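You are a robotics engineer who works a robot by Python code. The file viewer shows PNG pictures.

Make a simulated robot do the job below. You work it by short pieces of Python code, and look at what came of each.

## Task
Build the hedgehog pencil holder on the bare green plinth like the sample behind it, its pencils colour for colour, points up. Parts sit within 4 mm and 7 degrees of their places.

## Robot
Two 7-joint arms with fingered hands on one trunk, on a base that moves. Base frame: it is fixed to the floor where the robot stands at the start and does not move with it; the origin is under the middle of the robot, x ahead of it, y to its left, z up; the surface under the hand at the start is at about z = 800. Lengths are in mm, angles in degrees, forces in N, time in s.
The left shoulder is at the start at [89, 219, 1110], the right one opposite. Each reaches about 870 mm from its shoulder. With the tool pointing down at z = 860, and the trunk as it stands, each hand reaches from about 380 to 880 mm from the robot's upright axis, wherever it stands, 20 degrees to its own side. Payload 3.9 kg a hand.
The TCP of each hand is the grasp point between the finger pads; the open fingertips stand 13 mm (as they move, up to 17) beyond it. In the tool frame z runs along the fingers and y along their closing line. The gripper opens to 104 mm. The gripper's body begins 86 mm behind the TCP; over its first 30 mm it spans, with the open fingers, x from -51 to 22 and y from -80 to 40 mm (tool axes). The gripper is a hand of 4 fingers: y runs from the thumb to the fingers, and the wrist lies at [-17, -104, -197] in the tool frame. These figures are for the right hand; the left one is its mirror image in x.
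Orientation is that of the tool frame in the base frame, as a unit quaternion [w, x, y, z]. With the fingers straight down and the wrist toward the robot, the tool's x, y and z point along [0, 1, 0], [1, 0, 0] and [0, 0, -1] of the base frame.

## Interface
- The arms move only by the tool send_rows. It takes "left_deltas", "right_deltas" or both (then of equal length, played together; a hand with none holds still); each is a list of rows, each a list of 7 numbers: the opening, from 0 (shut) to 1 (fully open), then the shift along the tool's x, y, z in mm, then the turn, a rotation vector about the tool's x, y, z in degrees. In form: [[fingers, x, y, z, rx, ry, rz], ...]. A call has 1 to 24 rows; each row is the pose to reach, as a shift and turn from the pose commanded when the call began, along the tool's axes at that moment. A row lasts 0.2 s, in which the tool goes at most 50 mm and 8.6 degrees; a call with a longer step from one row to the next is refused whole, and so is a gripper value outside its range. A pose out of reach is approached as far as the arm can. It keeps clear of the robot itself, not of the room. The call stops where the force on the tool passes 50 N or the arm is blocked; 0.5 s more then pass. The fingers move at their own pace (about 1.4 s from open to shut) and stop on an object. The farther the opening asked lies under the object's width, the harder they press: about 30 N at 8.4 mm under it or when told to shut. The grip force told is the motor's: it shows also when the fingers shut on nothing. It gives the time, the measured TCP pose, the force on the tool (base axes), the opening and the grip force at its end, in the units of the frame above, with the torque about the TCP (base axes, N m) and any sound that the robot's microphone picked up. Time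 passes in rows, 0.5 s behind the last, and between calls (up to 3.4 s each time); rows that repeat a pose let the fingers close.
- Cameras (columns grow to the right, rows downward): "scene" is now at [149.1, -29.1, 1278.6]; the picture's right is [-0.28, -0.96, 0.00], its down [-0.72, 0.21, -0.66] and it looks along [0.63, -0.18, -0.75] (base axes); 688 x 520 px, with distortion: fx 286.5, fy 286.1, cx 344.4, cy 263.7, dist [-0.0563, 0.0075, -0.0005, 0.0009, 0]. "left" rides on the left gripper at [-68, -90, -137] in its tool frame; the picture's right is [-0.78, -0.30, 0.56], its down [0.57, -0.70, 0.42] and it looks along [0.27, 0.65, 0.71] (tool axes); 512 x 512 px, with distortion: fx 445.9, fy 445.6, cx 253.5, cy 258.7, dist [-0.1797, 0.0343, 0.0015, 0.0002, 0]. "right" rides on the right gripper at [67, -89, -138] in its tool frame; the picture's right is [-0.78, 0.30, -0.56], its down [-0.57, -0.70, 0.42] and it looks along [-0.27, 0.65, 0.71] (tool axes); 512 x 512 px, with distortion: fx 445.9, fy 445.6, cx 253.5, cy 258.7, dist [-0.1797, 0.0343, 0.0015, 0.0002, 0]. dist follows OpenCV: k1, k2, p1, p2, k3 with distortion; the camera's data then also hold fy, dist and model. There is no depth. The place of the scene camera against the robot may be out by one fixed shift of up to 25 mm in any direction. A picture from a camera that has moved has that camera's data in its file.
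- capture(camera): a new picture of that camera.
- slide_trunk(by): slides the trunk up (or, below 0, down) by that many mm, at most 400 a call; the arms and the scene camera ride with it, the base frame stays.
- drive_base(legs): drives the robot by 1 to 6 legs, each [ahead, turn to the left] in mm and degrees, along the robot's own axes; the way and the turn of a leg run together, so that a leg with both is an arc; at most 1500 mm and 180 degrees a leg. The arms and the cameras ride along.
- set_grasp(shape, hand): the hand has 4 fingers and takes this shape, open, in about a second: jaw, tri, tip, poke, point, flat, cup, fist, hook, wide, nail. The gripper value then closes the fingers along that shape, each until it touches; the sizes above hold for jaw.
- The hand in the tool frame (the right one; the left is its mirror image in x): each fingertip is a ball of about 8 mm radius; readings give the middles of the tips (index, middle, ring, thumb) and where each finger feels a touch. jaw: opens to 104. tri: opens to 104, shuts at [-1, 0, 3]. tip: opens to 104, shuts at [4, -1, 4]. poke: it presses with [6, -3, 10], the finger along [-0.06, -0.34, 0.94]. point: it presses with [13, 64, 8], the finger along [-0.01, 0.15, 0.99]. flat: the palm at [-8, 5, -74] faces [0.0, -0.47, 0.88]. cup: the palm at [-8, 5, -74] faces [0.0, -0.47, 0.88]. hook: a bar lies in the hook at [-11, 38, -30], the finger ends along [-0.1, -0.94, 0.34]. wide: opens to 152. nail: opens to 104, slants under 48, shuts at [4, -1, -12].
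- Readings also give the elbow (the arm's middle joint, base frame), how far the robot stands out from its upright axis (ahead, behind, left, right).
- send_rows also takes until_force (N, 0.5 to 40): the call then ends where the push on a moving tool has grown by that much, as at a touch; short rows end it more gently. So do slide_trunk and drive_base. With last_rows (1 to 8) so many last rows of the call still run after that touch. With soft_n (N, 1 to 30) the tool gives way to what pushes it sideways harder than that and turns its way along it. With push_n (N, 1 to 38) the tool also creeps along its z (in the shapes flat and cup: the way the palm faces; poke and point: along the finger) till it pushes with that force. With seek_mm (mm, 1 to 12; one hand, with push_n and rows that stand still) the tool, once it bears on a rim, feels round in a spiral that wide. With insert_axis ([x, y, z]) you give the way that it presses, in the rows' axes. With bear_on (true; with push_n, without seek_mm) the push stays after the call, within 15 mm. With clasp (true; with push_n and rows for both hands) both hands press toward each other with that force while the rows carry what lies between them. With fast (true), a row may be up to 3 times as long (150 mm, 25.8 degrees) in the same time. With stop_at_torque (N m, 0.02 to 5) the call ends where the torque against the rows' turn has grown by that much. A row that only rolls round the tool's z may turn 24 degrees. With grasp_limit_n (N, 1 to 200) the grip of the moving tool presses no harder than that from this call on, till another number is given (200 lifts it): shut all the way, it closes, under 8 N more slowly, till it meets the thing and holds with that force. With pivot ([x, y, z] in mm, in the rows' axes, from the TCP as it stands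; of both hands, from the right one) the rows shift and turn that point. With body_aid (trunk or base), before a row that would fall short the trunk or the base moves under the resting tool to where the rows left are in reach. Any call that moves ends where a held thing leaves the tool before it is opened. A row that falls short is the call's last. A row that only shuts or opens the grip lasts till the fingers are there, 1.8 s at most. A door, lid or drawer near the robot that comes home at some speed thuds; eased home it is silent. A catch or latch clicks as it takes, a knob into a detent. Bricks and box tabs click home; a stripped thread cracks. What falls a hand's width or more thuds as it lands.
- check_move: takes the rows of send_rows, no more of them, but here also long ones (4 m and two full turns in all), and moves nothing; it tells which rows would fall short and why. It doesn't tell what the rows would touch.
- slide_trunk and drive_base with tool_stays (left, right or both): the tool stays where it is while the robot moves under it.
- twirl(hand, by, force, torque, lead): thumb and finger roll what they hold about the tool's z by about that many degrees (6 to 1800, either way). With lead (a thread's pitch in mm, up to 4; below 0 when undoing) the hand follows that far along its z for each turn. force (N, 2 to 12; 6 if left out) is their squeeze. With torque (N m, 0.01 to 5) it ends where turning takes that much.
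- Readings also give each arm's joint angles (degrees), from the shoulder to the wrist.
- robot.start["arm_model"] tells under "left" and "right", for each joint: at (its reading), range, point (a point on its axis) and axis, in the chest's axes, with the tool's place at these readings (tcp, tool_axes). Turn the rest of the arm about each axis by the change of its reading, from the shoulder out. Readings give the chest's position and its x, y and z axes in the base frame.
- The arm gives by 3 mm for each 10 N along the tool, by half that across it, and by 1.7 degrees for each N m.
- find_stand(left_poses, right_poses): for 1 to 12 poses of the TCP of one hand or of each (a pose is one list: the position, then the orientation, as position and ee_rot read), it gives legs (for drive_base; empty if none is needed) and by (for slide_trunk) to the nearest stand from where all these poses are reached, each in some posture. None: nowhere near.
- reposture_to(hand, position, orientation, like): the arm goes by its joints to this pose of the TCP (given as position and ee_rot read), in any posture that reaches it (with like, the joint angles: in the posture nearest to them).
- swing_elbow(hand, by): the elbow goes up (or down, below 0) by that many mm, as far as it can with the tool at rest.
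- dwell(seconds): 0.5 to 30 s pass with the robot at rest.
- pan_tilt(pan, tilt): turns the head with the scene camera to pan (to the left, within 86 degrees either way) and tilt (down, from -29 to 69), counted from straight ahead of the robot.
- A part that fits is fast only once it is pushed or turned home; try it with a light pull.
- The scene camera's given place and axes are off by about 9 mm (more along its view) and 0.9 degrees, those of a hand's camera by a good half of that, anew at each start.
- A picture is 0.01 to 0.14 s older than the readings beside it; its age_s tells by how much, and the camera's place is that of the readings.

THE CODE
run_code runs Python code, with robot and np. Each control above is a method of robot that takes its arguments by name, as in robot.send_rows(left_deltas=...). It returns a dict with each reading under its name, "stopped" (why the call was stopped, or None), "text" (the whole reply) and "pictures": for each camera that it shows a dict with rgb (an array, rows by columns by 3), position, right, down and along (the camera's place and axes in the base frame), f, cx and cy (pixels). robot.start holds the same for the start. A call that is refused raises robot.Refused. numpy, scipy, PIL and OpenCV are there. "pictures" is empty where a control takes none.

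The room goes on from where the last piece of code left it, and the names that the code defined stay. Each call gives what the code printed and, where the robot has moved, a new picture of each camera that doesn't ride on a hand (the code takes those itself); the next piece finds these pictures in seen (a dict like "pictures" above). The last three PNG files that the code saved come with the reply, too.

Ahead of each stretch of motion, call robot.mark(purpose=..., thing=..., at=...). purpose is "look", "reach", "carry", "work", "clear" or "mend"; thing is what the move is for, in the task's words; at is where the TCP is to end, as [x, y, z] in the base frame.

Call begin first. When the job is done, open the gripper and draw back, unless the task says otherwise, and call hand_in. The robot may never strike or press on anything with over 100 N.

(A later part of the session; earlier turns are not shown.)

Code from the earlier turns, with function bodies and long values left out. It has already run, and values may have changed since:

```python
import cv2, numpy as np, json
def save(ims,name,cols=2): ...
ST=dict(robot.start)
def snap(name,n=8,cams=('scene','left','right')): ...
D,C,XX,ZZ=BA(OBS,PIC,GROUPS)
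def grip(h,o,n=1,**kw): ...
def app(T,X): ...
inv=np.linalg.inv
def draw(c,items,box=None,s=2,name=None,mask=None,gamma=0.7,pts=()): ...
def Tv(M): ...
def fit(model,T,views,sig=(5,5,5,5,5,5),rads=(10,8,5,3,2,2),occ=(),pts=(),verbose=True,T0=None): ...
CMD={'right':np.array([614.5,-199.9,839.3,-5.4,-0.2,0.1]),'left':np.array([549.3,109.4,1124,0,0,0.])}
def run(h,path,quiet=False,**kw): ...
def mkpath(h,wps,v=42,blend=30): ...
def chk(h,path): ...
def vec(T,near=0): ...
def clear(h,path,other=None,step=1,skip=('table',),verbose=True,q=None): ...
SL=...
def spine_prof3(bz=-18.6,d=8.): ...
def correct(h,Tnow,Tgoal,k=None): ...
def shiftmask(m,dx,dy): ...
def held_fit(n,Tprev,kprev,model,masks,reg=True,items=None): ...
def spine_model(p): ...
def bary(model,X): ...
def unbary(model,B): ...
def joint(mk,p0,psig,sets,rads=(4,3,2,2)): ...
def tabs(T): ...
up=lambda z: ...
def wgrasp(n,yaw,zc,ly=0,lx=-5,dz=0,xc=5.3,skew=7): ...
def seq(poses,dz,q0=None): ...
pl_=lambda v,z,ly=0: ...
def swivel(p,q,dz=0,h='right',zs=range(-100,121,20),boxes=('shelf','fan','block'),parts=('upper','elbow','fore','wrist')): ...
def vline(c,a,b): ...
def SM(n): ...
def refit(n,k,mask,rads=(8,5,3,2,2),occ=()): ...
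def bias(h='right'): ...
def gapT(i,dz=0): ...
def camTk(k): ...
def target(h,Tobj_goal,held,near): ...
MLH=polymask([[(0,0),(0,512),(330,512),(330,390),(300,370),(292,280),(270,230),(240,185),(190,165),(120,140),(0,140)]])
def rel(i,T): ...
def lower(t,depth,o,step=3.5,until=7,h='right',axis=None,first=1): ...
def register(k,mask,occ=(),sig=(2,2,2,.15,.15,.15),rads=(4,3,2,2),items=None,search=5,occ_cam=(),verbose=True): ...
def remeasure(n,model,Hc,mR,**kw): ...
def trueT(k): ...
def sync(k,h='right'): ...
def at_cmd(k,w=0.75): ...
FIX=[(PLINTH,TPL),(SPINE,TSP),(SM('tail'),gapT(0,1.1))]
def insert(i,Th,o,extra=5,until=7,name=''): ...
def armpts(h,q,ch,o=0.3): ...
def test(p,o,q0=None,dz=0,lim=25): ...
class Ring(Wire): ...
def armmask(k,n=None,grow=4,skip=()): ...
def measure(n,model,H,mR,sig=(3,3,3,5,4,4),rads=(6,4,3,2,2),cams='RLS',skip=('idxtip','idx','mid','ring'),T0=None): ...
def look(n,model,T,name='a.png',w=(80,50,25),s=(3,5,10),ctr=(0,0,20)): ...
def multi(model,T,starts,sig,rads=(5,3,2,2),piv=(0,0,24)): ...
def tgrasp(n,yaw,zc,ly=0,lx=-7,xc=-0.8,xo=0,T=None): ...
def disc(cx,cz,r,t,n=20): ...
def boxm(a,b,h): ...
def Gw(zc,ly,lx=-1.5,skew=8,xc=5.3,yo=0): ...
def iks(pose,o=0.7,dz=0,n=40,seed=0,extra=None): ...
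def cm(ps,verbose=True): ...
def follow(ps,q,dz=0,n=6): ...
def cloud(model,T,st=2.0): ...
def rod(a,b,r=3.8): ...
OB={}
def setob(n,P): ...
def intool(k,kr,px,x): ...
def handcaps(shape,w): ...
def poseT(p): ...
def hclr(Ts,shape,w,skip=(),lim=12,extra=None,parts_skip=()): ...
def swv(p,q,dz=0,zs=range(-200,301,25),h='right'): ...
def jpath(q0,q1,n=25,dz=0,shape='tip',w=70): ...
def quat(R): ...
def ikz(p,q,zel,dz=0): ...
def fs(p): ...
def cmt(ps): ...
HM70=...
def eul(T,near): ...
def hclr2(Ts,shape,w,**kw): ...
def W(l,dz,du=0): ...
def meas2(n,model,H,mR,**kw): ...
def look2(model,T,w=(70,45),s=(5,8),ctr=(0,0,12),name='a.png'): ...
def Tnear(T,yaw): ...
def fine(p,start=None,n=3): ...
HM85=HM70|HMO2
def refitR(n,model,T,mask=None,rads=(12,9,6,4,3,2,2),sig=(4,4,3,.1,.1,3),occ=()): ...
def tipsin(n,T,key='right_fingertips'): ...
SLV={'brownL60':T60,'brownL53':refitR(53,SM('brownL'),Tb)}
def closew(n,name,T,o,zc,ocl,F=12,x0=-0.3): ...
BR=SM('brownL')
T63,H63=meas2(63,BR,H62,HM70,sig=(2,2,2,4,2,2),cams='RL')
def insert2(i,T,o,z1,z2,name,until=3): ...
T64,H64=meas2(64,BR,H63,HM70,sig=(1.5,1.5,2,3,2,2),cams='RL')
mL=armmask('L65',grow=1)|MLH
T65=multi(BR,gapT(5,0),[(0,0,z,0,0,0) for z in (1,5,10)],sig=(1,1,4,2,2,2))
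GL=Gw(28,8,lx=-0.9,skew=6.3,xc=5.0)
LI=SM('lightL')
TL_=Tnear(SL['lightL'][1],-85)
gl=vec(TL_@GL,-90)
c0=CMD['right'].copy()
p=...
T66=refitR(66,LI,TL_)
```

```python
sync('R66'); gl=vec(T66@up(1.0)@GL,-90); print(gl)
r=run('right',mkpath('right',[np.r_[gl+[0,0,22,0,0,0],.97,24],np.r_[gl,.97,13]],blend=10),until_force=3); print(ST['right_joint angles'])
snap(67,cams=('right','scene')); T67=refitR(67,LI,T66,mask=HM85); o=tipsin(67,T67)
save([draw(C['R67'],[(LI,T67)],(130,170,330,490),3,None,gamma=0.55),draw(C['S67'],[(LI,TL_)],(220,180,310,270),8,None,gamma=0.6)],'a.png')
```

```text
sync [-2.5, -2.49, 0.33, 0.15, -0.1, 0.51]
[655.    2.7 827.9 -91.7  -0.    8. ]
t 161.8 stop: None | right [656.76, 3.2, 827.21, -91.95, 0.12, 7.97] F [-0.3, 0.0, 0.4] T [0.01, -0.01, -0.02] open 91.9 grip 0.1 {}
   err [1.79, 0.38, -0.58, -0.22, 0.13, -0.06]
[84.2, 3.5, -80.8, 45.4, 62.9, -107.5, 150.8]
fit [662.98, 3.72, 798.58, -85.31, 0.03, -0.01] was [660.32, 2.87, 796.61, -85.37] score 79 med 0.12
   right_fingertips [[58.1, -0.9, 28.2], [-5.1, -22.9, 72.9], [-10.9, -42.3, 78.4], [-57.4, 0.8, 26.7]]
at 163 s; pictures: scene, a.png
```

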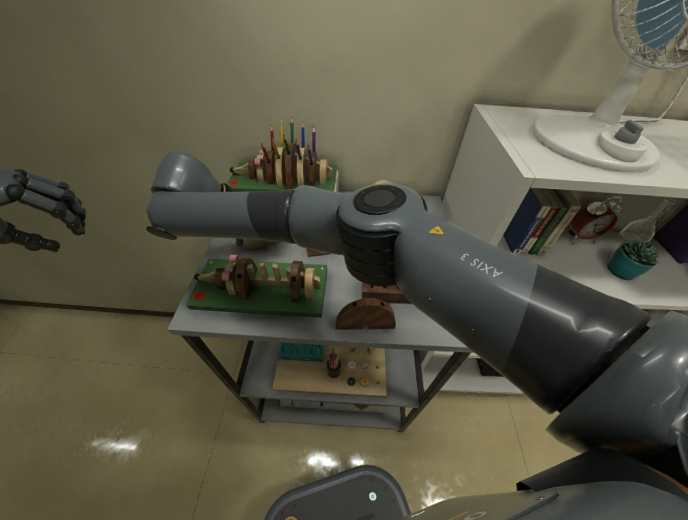

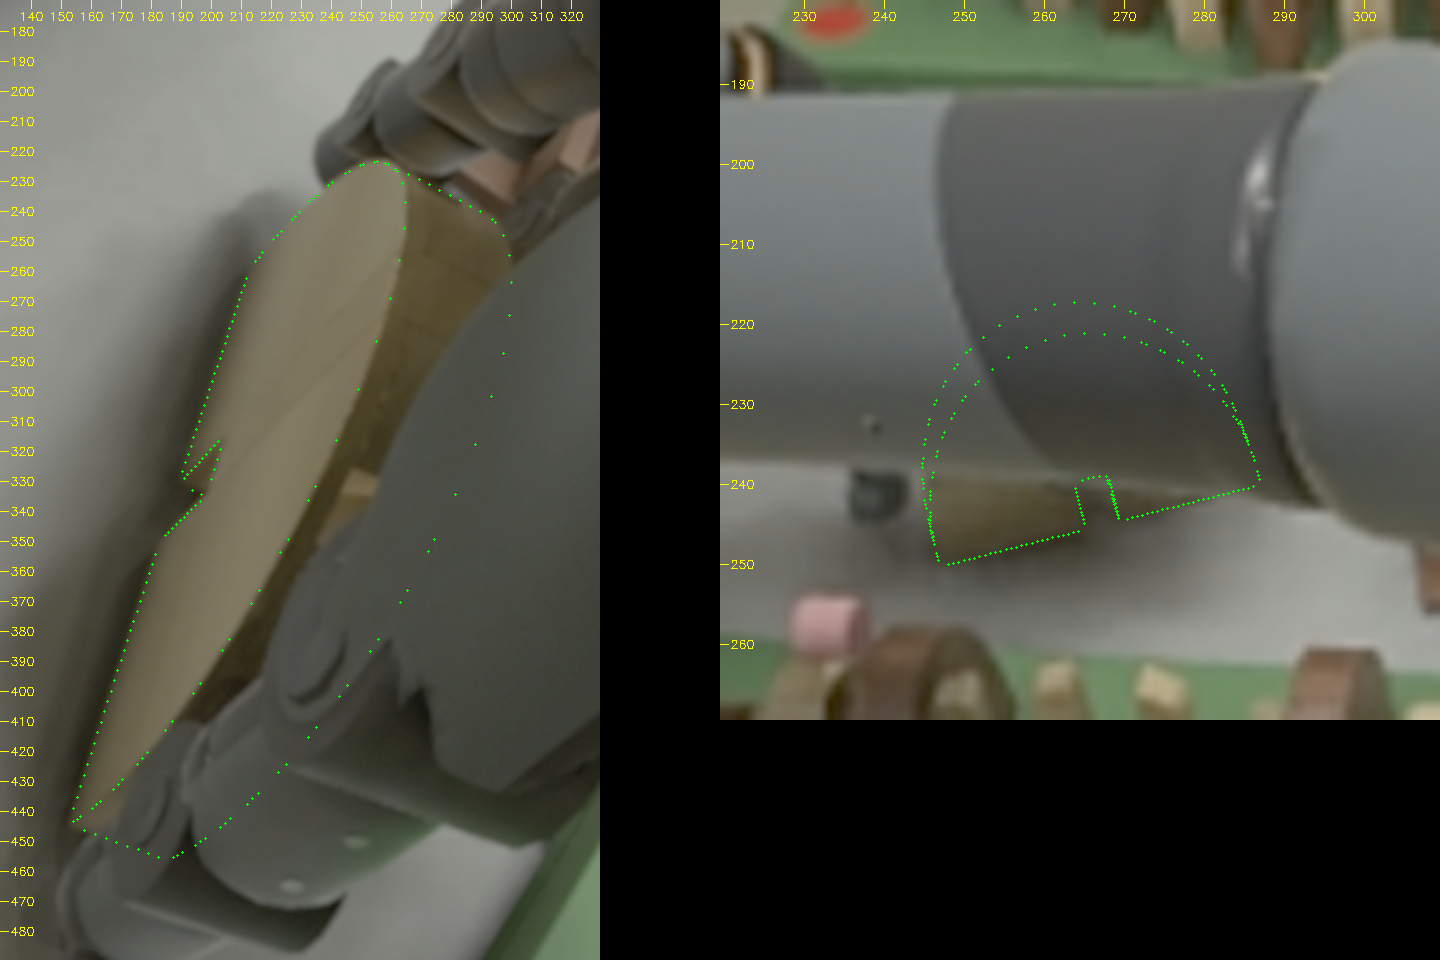

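```python
T68,H68,HELD=closew(68,'lightL',T67,o,28.5,0.70)
OB.pop('lightL'); lc=cloud(LI,np.eye(4),5)
t=target('right',gapT(4,69),HELD,-28)+[0.8,2.2,0,0,0,0]; print(t); c0=CMD['right']
p=mkpath('right',[np.r_[c0+[0,0,60,0,0,0],.7,30],np.r_[(c0[:2]+t[:2])/2,t[2]+16,(c0[3:]+t[3:])/2,.7],np.r_[t+[0,0,14,0,0,0],.7],np.r_[t,.7,15]],blend=[30,40,12],v=36)
print(len(p),hclr2(fine(p),'tip',86,lim=20,extra=app(HELD,lc[::4]))); _=clear('right',p); chk('right',p)
for z in (15,12,9): print(z,hclr2([gapT(4,z)@inv(HELD)],'tip',90,lim=10))
```

```text
shift [-0.7  0.   1.1]
t 166.4 stop: None | right [656.71, 4.83, 828.85, -91.98, -0.09, 8.07] F [-0.1, 0.0, 1.4] T [-0.04, 0.0, 0.03] open 92.1 grip 11.9 {'right_mean force': [0.25, -0.03, 1.07], 'right_touch': [[10.2, 43.8, 6.1], None, None, [-0.3, -44.3, 4.2]]}
   err [1.73, 1.44, -0.08, -0.24, -0.08, 0.03]
fit [661.6, 3.94, 797.65, -84.49, 0.18, -0.2] n [100] med px 0.14 sd [0.5, 0.25, 1.13, 0.22, 1.14, 0.26]
   right_touch [[43.6, 0.4, 26.5], [-45.1, 1.4, 27.1]]
[530.   26.8 915.2 -27.5   0.1   7.9]
12 {'spine:held': 10.6, 'brownL:held': 12.0}
right ik err 0.0 q [104.9  43.8 -97.5 120.7  64.8 -82.  133.2] elbow [ 353.8 -294.4 1212. ] {'sbox': (63, 'idx', 0), 'tab2': (30, 'thumbtip', 0)}
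12 rows: every row is in reach
15 {'spine:ring': 9.7, 'spine:mid': 3.2}
12 {'spine:ring': 6.9, 'spine:mid': 0.3}
9 {'spine:ring': 4.2, 'spine:mid': -2.4}
at 166 s; pictures: scene, a.png
```

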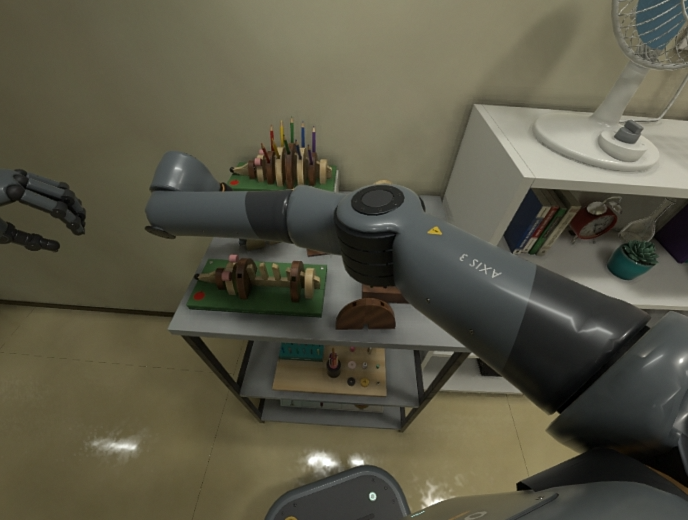

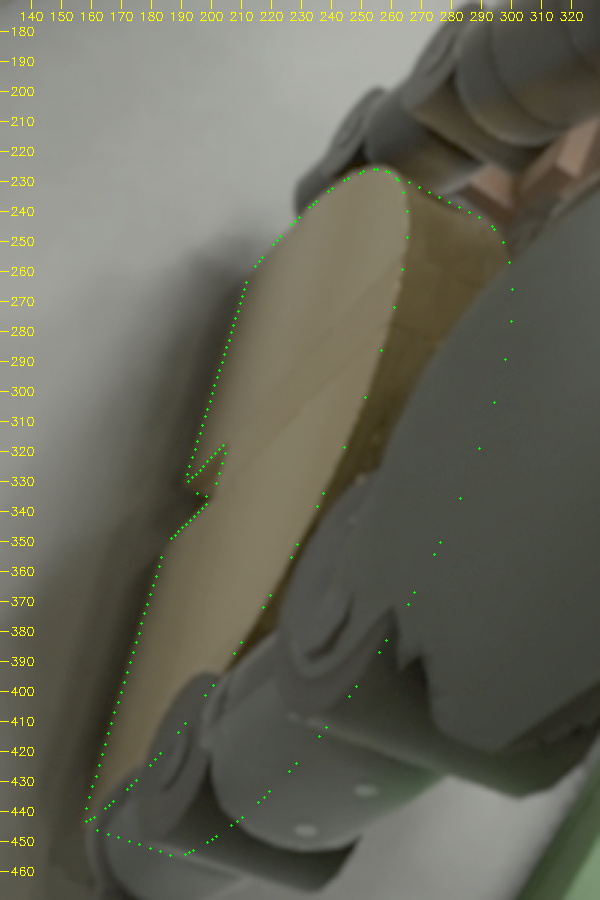

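```python
robot.mark(purpose='carry',thing='light slice',at=t[:3].tolist())
r=run('right',p); print(ST['right_joint angles'],ST['right_elbow']); assert not r['stopped']
T69,H69=meas2(69,LI,H68,HM85,sig=(2,2,2,4,2,2),cams='RL'); rel(4,T69); print(Tv(inv(H68)@H69).round(2)); look2(LI,T69,w=(120,60),s=(3,6),ctr=(0,0,20))
```

```text
t 169.4 stop: None | right [533.98, 27.55, 914.68, -27.72, 0.44, 7.76] F [0.3, 0.1, -0.6] T [0.0, 0.01, 0.01] open 90.4 grip 11.5 {'right_touch': [[10.6, 42.9, 6.4], None, None, [2.8, -45.1, 4.0]]}
   err [3.99, 0.76, -0.52, -0.26, 0.36, -0.11]
[95.0, 43.2, -88.1, 119.2, 60.5, -89.5, 128.8] [358.9, -307.2, 1165.3]
reg R69 [2.6, 2.24, -2.93, -0.0, -0.05, -0.03] n 715 med 0.28
reg L69 [0.4, -0.19, -1.28, 0.15, 0.06, -0.01] n 942 med 0.17
fit [532.35, 32.27, 885.92, -21.27, 0.91, 0.67] n [94, 177] med px 0.17 sd [0.23, 0.1, 0.24, 0.19, 0.51, 0.18]
  gap 4 du,dv,dz,yaw,roll(about u),pitch(about v) [-0.91, 3.62, 70.93, -1.32, 0.91, 0.67]
[-1.1  1.5  0.2  0.9  0.3 -1.2]
at 169 s; pictures: scene, a.png
```

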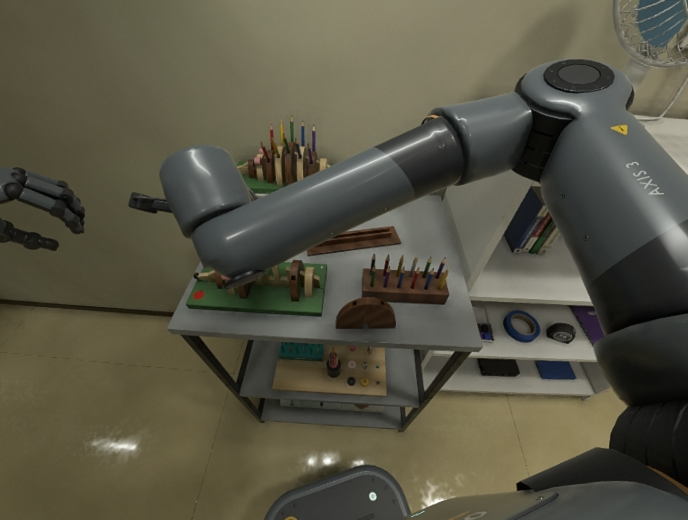

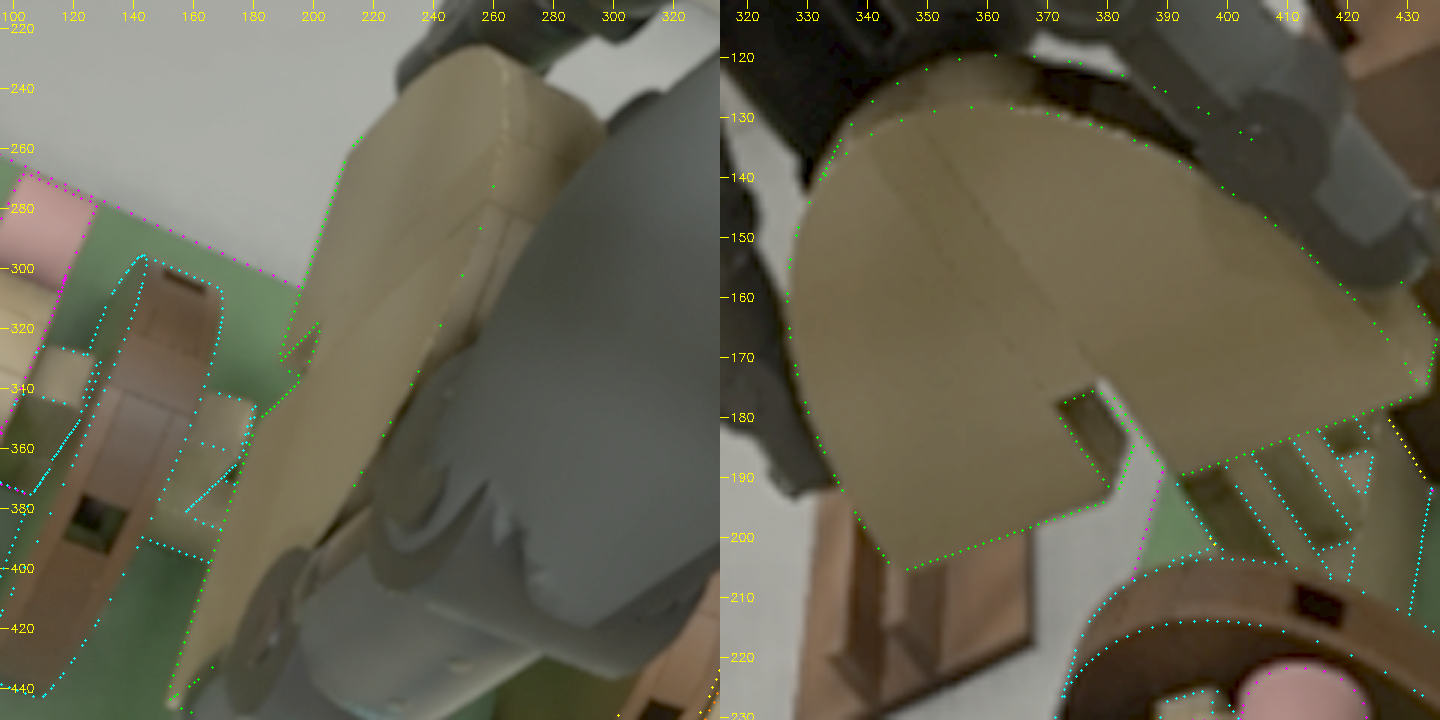

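```python
tipsin(69,T69,'right_touch')
r=insert2(4,T69,0.70,65,13,'light slice')
T70,H70=meas2(70,LI,H69,HM85,sig=(2,2,2,3,2,2),cams='RL'); rel(4,T70); print(Tv(inv(H69)@H70).round(2)); tipsin(70,T70,'right_touch'); look2(LI,T70,w=(120,60),s=(3,6),ctr=(0,0,25))
```

```text
right_touch [[43.8, 0.8, 26.2], [-44.6, 2.5, 27.2]]
t 172.5 stop: None | right [532.9, 25.37, 857.5, -26.23, -0.43, 7.1] F [0.2, -0.3, 0.0] T [0.02, -0.01, 0.01] open 90.4 grip 11.9 {'right_touch': [[10.1, 43.4, 6.2], None, None, [0.4, -45.7, 2.7]]}
   err [3.33, 1.8, 0.14, -0.19, 0.26, 0.07]
reg R70 [3.09, 1.61, -2.17, 0.04, 0.0, 0.12] n 660 med 0.36
reg L70 [0.84, -0.46, -0.63, 0.08, 0.04, 0.0] n 772 med 0.21
fit [532.35, 28.31, 829.06, -18.93, -0.16, -0.18] n [60, 95] med px 0.23 sd [0.39, 0.17, 0.44, 0.24, 0.91, 0.31]
  gap 4 du,dv,dz,yaw,roll(about u),pitch(about v) [0.45, -0.11, 14.08, 1.03, -0.16, -0.19]
[ 0.1 -0.5  0.3 -0.4  0.   1.1]
   right_touch [[44.1, -0.3, 26.1], [-45.5, 1.3, 27.9]]
at 173 s; pictures: scene, a.png
```

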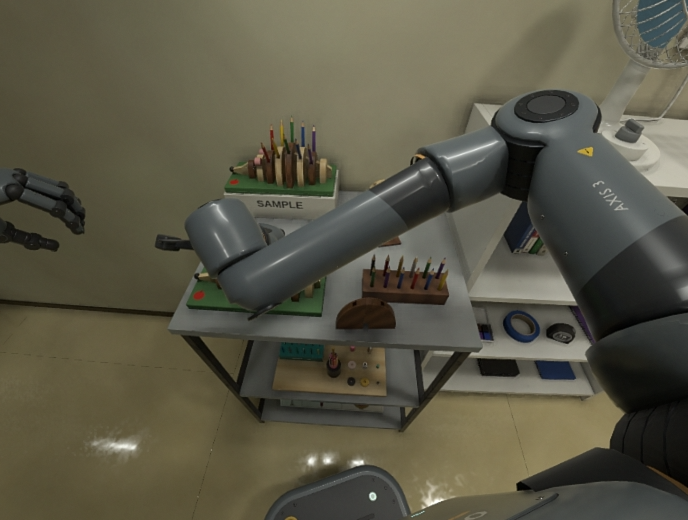

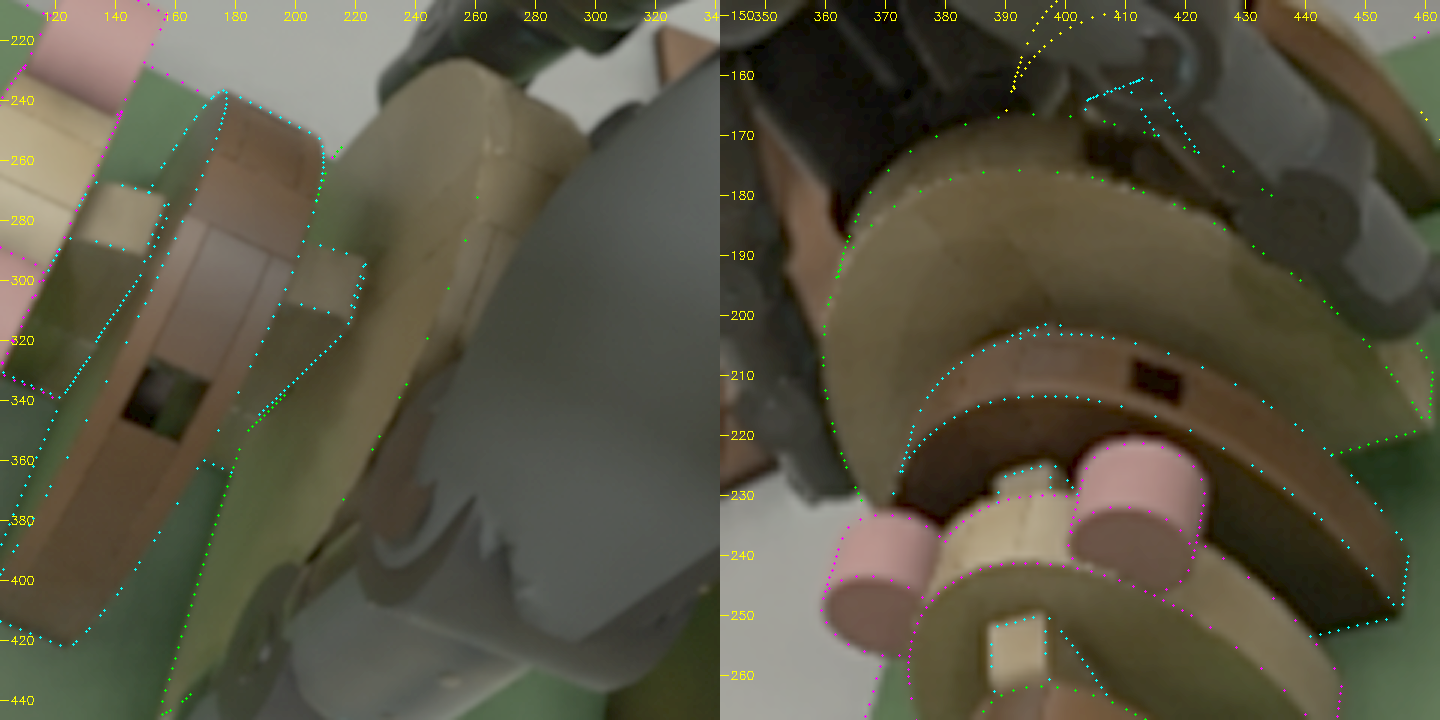

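```python
robot.mark(purpose='clear',thing='light slice',at=CMD['right'][:3].tolist())
r=grip('right',0.97)
def seated(n,model,i):
    snap(n,cams=('left','right')); mL=armmask('L%s'%n,grow=1)|MLH
    register('R%s'%n,HM85,occ=[(model,gapT(i,1.2))]); register('L%s'%n,mL,occ=[(model,gapT(i,1.2))],search=3); measure.views=[(C['R%s'%n],HM85),(C['L%s'%n],mL)]
    T=multi(model,gapT(i,0),[(0,0,z,0,0,0) for z in (1,5,10,14)],sig=(1,1,4,2,2,2)); rel(i,T); look2(model,T,w=(120,60),s=(3,6),ctr=(0,0,25)); return T
T71=seated(71,LI,4); setob('lightL',cloud(LI,gapT(4,1.2)))
GB=Gw(33,7,lx=-0.5,skew=6.0,xc=5.5); GB[0,3]+=0.3; BG=SM('big')
insB=vec(gapT(3,10)@GB,-28); c0=CMD['right']
for yw in (75,-105):
    TB_=Tnear(SL['big'][1],yw); gB=vec(TB_@GB,yw); print(gB,hclr2([up(z)@TB_@GB for z in (0,15,30,50)],'tip',104,lim=20)); iks(gB,n=14)
    cm([c0+[0,0,70,0,0,0],(c0+gB)/2+[0,0,100,0,0,0],gB+[0,0,70,0,0,0],gB,gB+[0,0,90,0,0,0],(insB+gB)/2+[0,0,100,0,0,0],insB+[0,0,70,0,0,0],insB])
for z in (15,12,9,6): print(z,hclr2([gapT(3,z)@GB],'tip',102,lim=10))
```

```text
t 173.9 stop: None | right [533.29, 25.39, 857.38, -26.23, -0.42, 7.11] F [0.4, 0.0, -0.4] T [0.0, 0.01, 0.01] open 97.8 grip 0.0 {'right_mean force': [0.02, 0.0, -0.06]}
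[[11.9, 52.9, 5.3], [-11.9, -3.2, -46.5], [-30.2, -7.0, -54.8], [-0.4, -57.4, 2.0]]
reg R71 [3.08, 1.49, -2.15, -0.02, -0.01, 0.11] n 665 med 0.37
reg L71 [0.64, -0.4, -0.56, 0.09, 0.06, 0.02] n 822 med 0.21
best 86.5 0.18 (0, 0, 1, 0, 0, 0)
  gap 4 du,dv,dz,yaw,roll(about u),pitch(about v) [0.15, -0.66, 0.08, -0.1, -0.13, 0.16]
[ 398.2 -144.4  835.1   68.5    0.2    7. ] {'big:idxtip': 2.1, 'big:thumbtip': 1.4, 'big:thumb': 4.7, 'big:mid': 4.2, 'big:idx': 7.4, 'pencils:palm': 17.7, 'pencils:ring': 16.3}
     [ 60.  92. -80. 122. -60.  38. 135.] elb [ 179. -494. 1142.] wrist [ 398. -256. 1029.]
     [ 10.  69. -18. 139.  85. -66. -12.] elb [ 134. -487.  992.] wrist [ 398. -256. 1029.]
    every row is in reach
[ 387.2 -140.8  835.1 -111.5    0.2    7. ] {'big:idxtip': 2.1, 'big:thumbtip': 1.4, 'big:thumb': 4.7, 'big:mid': 4.2, 'big:idx': 7.4}
     [ 108.   46. -114.  111.  -77.   91.    9.] elb [ 345. -306. 1225.] wrist [ 387.  -29. 1029.]
     [ 108.   49. -109.  133.  105.  -91. -151.] elb [ 340. -315. 1231.] wrist [ 387.  -29. 1029.]
    right hand would fall short: row 4 (row 4: the arm would meet the robot's body; short by 39.0 mm and 0.0 degrees; another posture of the arm reaches the last pose; with body_aid the robot looks for a place from which the rows are in reach)
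15 {}
12 {'spine:mid': 8.7}
9 {'spine:mid': 6.1, 'brownR:ring': 7.4}
6 {'spine:mid': 3.4, 'brownR:ring': 4.4}
at 174 s; pictures: scene, a.png
```

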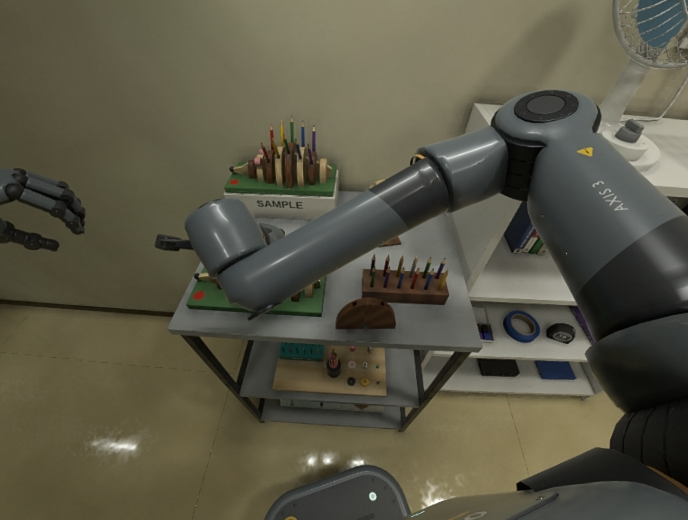

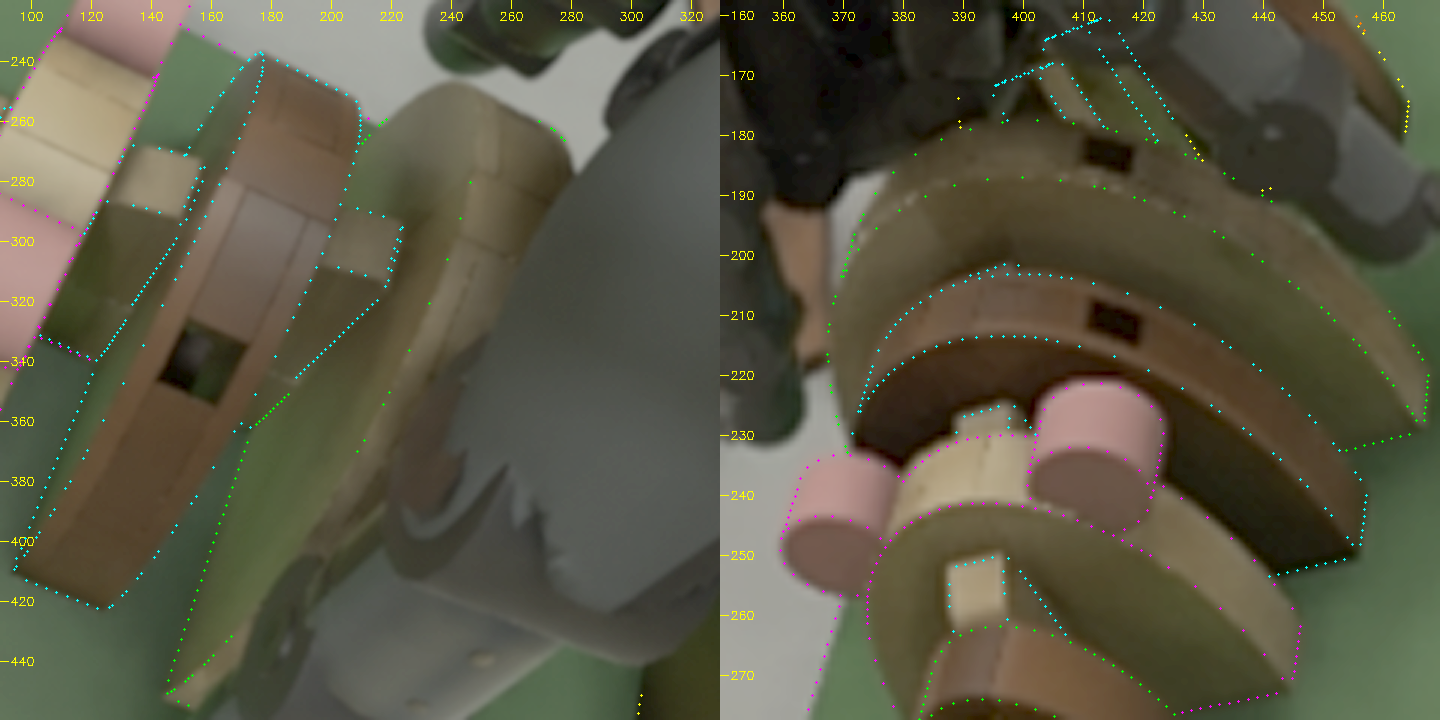

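```python
FIX.append((LI,gapT(4,1.2)))
GB=Gw(32,7,lx=-0.5,skew=6.0,xc=5.5); GB[0,3]+=0.3; TB_=Tnear(SL['big'][1],75); gB=vec(TB_@GB,70); insB=vec(gapT(3,8)@GB,-28); c0=CMD['right'].copy()
p=mkpath('right',[np.r_[c0+[0,0,68,0,0,0],1,30],np.r_[(c0[:2]+gB[:2])/2,950,(c0[3:]+gB[3:])/2,1],np.r_[gB+[0,0,95,0,0,0],1],np.r_[gB+[0,0,45,0,0,0],1,28]],blend=[15,60,30])
print(len(p),hclr2(fine(p),'tip',104,lim=20)); _=clear('right',np.vstack([p,np.r_[gB,1]]))
back=[gB,gB+[0,0,90,0,0,0],(insB+gB)/2+[0,0,100,0,0,0],insB+[0,0,70,0,0,0],insB]
assert len(p)<=19 and cm([x for x in p]+back)
robot.mark(purpose='reach',thing='big slice',at=gB[:3].tolist())
r=run('right',p); print(ST['right_joint angles'],ST['right_elbow'],ST['right_fingertips'])
snap(72); T72=refitR(72,BG,TB_); SLV['big72']=T72
draw(C['R72'],[(BG,T72)],None,2,'a.png',gamma=0.55); cm(back)
```

```text
17 {'spine:ring': 11.1, 'spine:mid': 4.4, 'lightL:idxtip': 13.2, 'lightL:thumbtip': 12.2, 'lightL:thumb': 16.8, 'lightL:mid': 4.3, 'lightL:idx': 19.4}
right ik err 0.1 q [ 11.4  71.2 -19.3 139.6  86.5 -64.1 -11.9] elbow [ 136.8 -491.3  999.3] {'block': (12, 'palmR', 17), 'tab2': (22, 'thumbtip', 17)}
    every row is in reach
t 178.0 stop: None | right [401.23, -141.93, 879.23, 68.41, 0.27, 7.3] F [0.2, 0.0, -0.5] T [0.02, 0.01, -0.01] open 98.9 grip 0.0 {}
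   err [3.01, 2.49, 0.1, -0.09, 0.04, 0.28]
[16.1, 74.7, -15.1, 140.4, 94.6, -66.1, -9.1] [148.2, -498.4, 1023.2] [[12.2, 57.8, 2.9], [-11.0, -4.2, -46.4], [-30.2, -5.8, -54.5], [0.2, -59.6, 0.5]]
fit [392.95, -140.07, 798.36, 74.23, -0.02, -0.0] was [392.7, -142.58, 799.83, 74.55] score 137 med 0.16
    every row is in reach
at 178 s; pictures: scene, a.png
```

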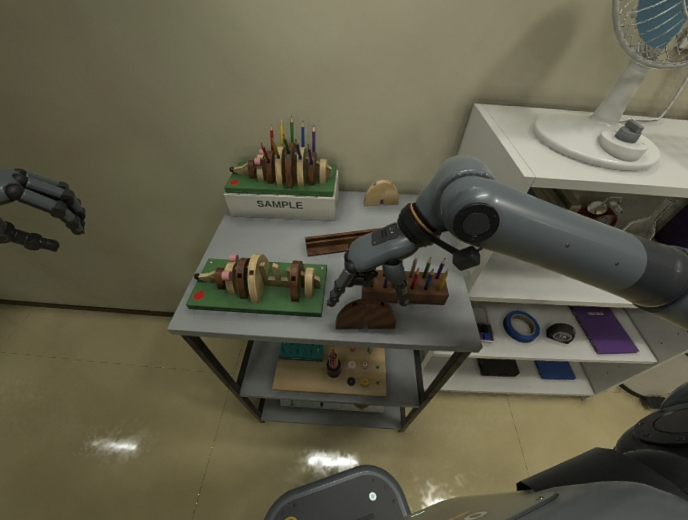

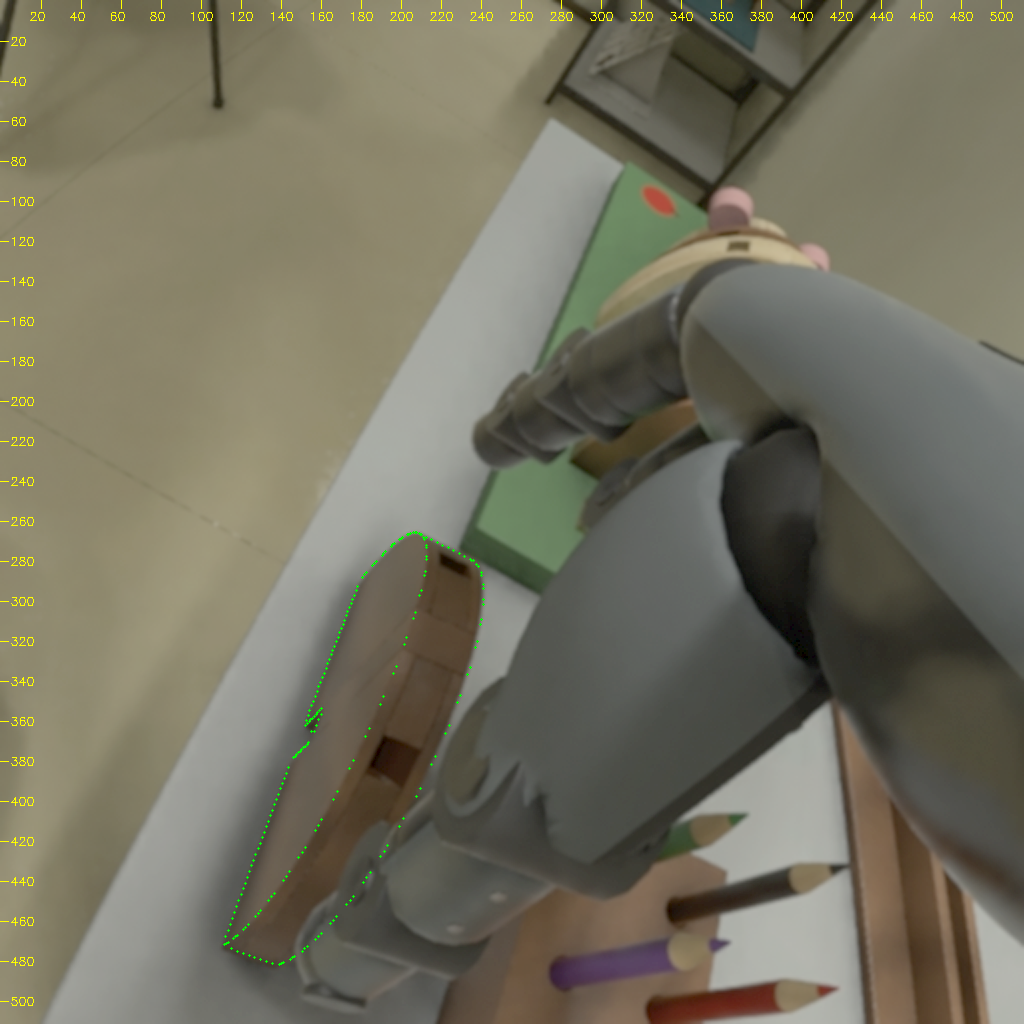

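```python
sync('R72'); gB=vec(T72@up(0.7)@GB,70); print(gB)
r=run('right',mkpath('right',[np.r_[gB+[0,0,12,0,0,0],1,18]]),until_force=2.5); print(ST['right_joint angles'])
snap(73,cams=('right','scene')); T73=refitR(73,BG,T72,mask=HM85); o=tipsin(73,T73)
save([draw(C['R73'],[(BG,T73)],(110,170,330,500),3,None,gamma=0.55),draw(C['S73'],[(BG,TB_)],(315,260,425,345),8,None,gamma=0.6)],'a.png')
```

```text
sync [3.01, 2.49, 0.1, -0.09, 0.04, 0.28]
[ 398.4 -141.9  833.4   68.2    0.2    7. ]
t 180.0 stop: None | right [399.2, -141.66, 844.92, 68.21, 0.23, 7.05] F [1.1, 0.7, 0.5] T [0.01, 0.01, 0.01] open 98.9 grip 0.0 {}
   err [0.77, 0.28, -0.45, 0.03, 0.0, 0.05]
[13.2, 73.7, -19.2, 140.3, 88.8, -63.0, -10.7]
fit [392.75, -140.77, 798.9, 74.01, 0.02, -0.0] was [392.95, -140.07, 798.36, 74.23] score 102 med 0.10
   right_fingertips [[59.7, 0.2, 44.4], [-4.7, -22.5, 90.7], [-8.3, -42.3, 96.4], [-58.4, -0.2, 45.8]]
at 180 s; pictures: scene, a.png
```

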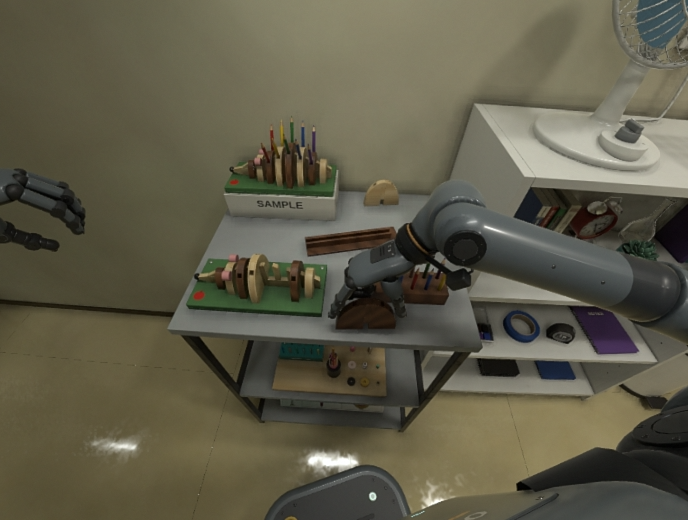

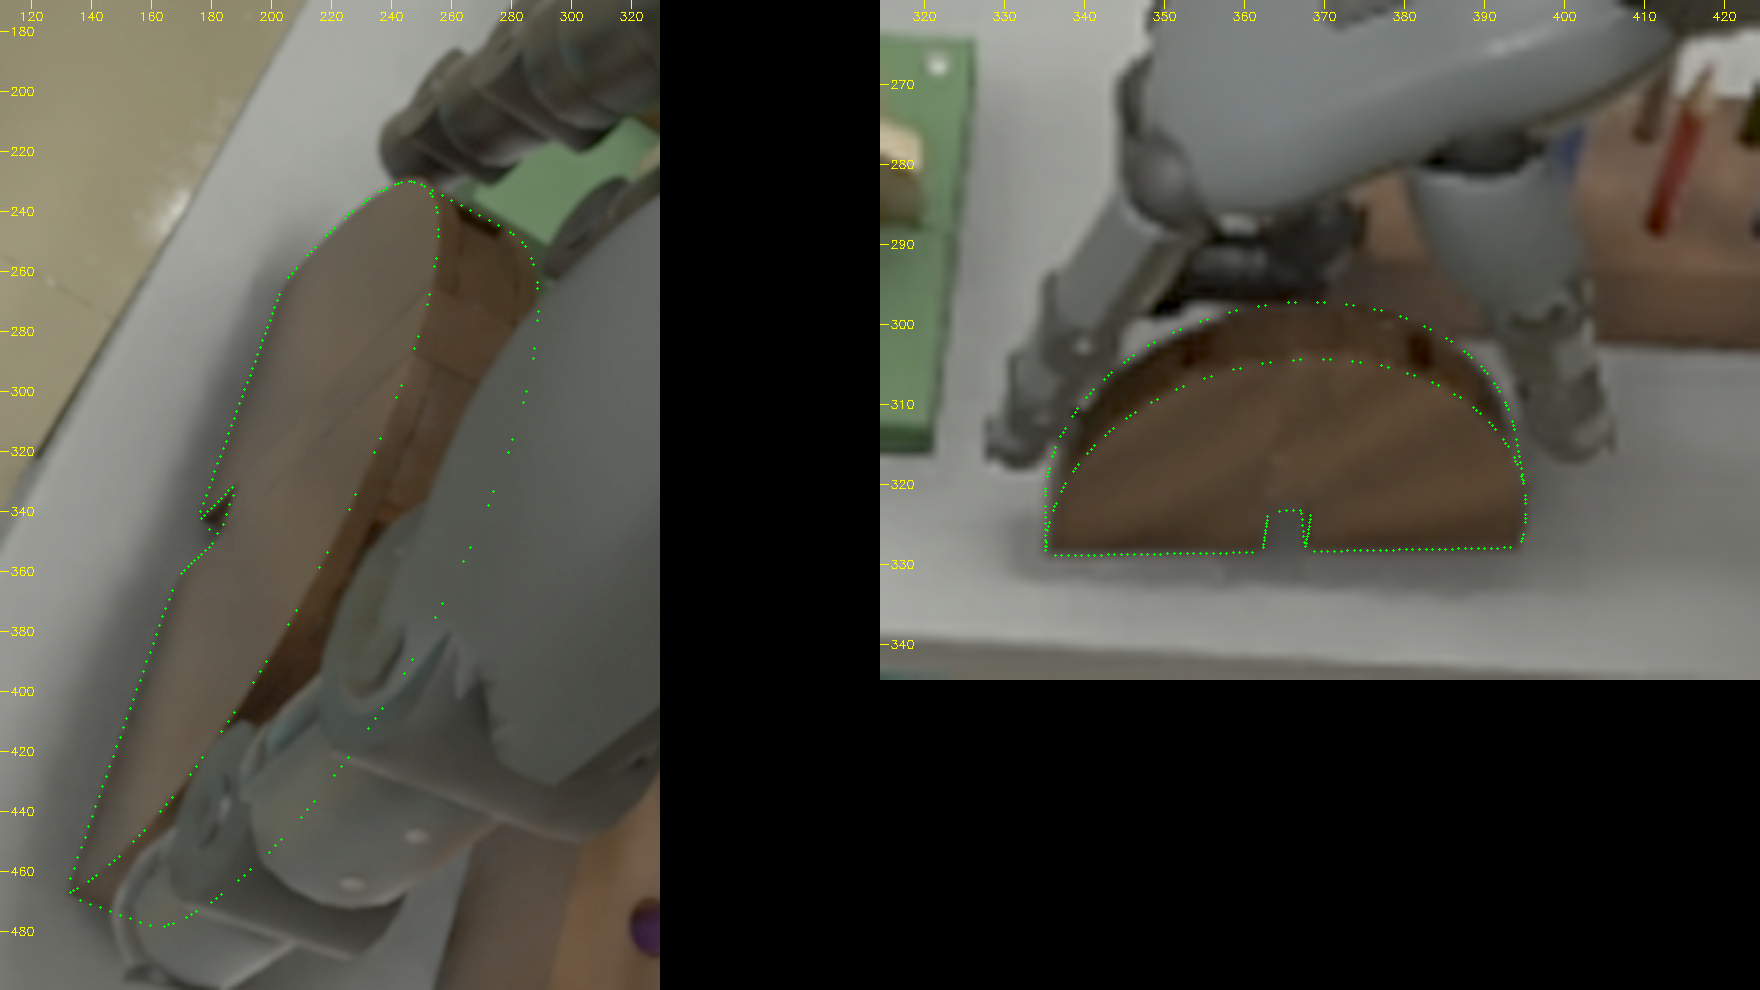

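```python
m=(o[0]+o[3])/2; d=np.array([-0.2,0,33.0])-m; c1=CMD['right']+np.r_[T73[:3,:3]@d,0,0,0]; c0=CMD['right']
r=run('right',[np.r_[c0+(c1-c0)*s,1] for s in (0.4,0.75,1)],until_force=2.5); c1=CMD['right']
r=run('right',[np.r_[c1,0.8],np.r_[c1,0.8]],grasp_limit_n=12)
snap(74,cams=('right',)); T74=fit(BG,T73,[(C['R74'],HM85)],sig=(3,3,2,3,3,3),rads=(10,8,6,4,3,2,2)); tipsin(74,T74,'right_touch'); H74=inv(camTk('R74'))@T74; HELD=inv(trueT('R74'))@T74
draw(C['R74'],[(BG,T74)],(110,150,330,490),3,'a.png',gamma=0.55)
OB.pop('big'); gc=cloud(BG,np.eye(4),5)
t=target('right',gapT(3,70),HELD,-28); print(t); c0=CMD['right']
p=mkpath('right',[np.r_[c0+[0,0,85,0,0,0],.8,30],np.r_[(c0[:2]+t[:2])/2+[-15,0],t[2]+26,(c0[3:]+t[3:])/2,.8],np.r_[t+[0,0,22,0,0,0],.8],np.r_[t,.8,15]],blend=[30,40,12],v=36)
print(len(p),hclr2(fine(p),'tip',100,lim=20,extra=app(HELD,gc[::4]))); _=clear('right',p); chk('right',p)
```

```text
t 181.0 stop: None | right [398.86, -141.75, 833.37, 68.21, 0.13, 6.94] F [-0.1, 0.1, -0.4] T [0.05, 0.03, -0.01] open 98.9 grip 0.1 {}
   err [0.67, 1.0, 0.1, 0.02, -0.1, -0.06]
t 182.3 stop: None | right [399.2, -142.85, 834.94, 68.24, 0.13, 6.87] F [-0.3, 0.7, 2.1] T [-0.01, 0.01, 0.0] open 94.0 grip 12.2 {'right_mean force': [-0.06, -0.04, 1.74], 'right_touch': [[11.3, 49.7, 4.7], None, None, [-1.7, -51.5, 3.5]]}
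   err [1.01, -0.1, 1.68, 0.06, -0.11, -0.13]
fit [393.35, -140.91, 798.73, 74.79, 0.13, 0.4] n [109] med px 0.08 sd [0.6, 0.26, 1.21, 0.18, 1.04, 0.22]
   right_touch [[50.1, -0.0, 33.1], [-51.9, -1.5, 32.3]]
[520.8  -0.5 921.2 -26.5  -0.3   6.8]
17 {'pencils:ring': 17.8, 'lightL:held': 11.1, 'spine:held': 8.4}
right ik err 0.4 q [ 94.4  48.9 -88.2 125.2  59.5 -89.9 127.6] elbow [ 351.  -331.7 1171.9] {'shelf': (50, 'upper', 12), 'fan': (68, 'upper', 12), 'block': (16, 'ring', 0), 'tab2': (35, 'thumbtip', 0)}
17 rows: every row is in reach
at 182 s; pictures: scene, a.png
```

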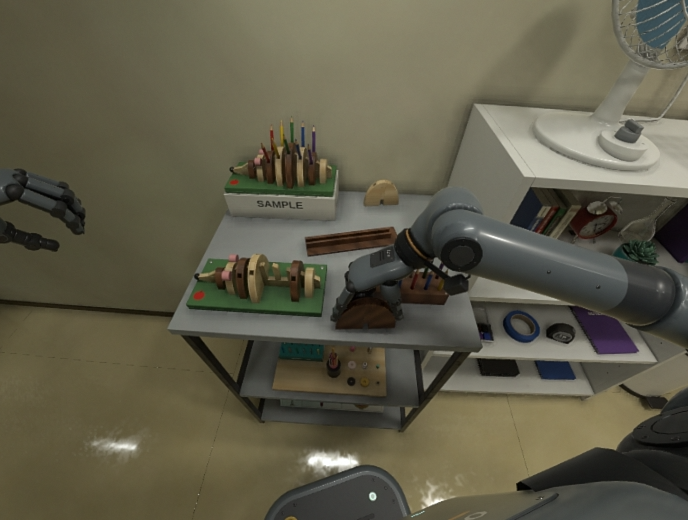

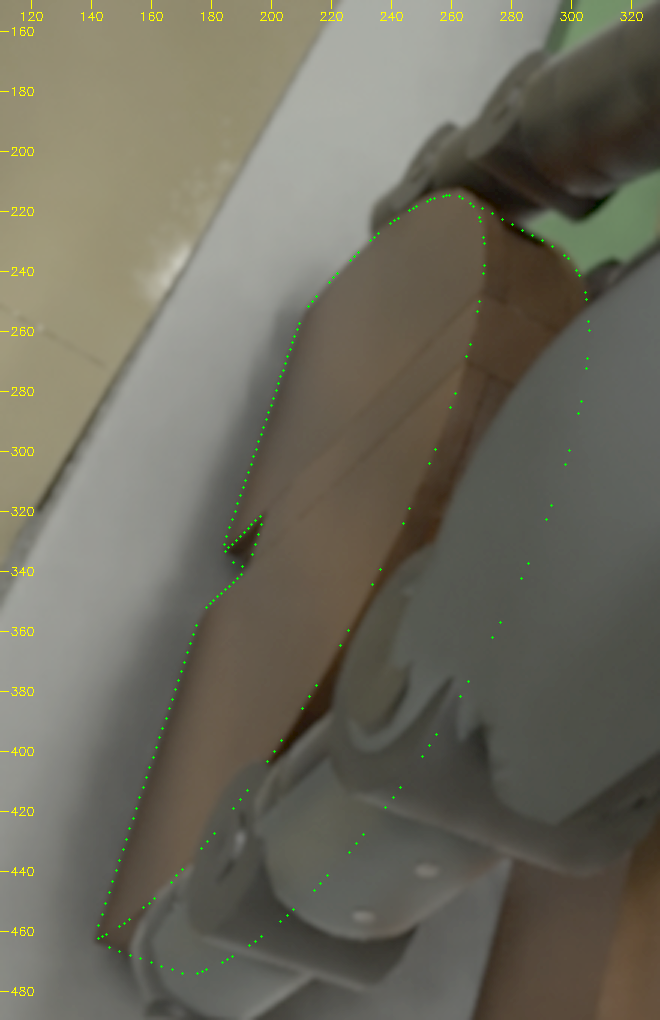

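```python
robot.mark(purpose='carry',thing='big slice',at=t[:3].tolist())
r=run('right',[np.r_[c0+[0,0,z,0,0,0],.8] for z in (3,7,12)])
snap(75,cams=('right',)); T75=fit(BG,camTk('R75')@H74,[(C['R75'],HM85)],sig=(3,3,2,3,3,3),rads=(6,4,3,2,2)); H75=inv(camTk('R75'))@T75; print(Tv(inv(H74)@H75).round(2)); tipsin(75,T75,'right_touch')
draw(C['R75'],[(BG,camTk('R75')@H74)],(110,150,330,490),3,'a.png',gamma=0.55)
```

```text
t 183.2 stop: None | right [398.98, -143.21, 846.3, 68.27, 0.3, 6.95] F [-0.7, -0.1, 0.0] T [0.0, -0.02, 0.0] open 91.6 grip 11.5 {'right_touch': [[10.9, 49.9, 4.8], None, None, [0.0, -50.7, 3.8]]}
   err [0.79, -0.46, 1.03, 0.08, 0.07, -0.04]
fit [392.61, -141.38, 809.79, 74.56, 0.56, 0.5] n [110] med px 0.10 sd [0.59, 0.27, 1.22, 0.18, 1.05, 0.22]
[-0.1  0.4 -0.3  0.3 -0.1 -0.3]
   right_touch [[50.5, -0.4, 33.3], [-50.7, -0.3, 32.6]]
at 183 s; pictures: scene, a.png
```

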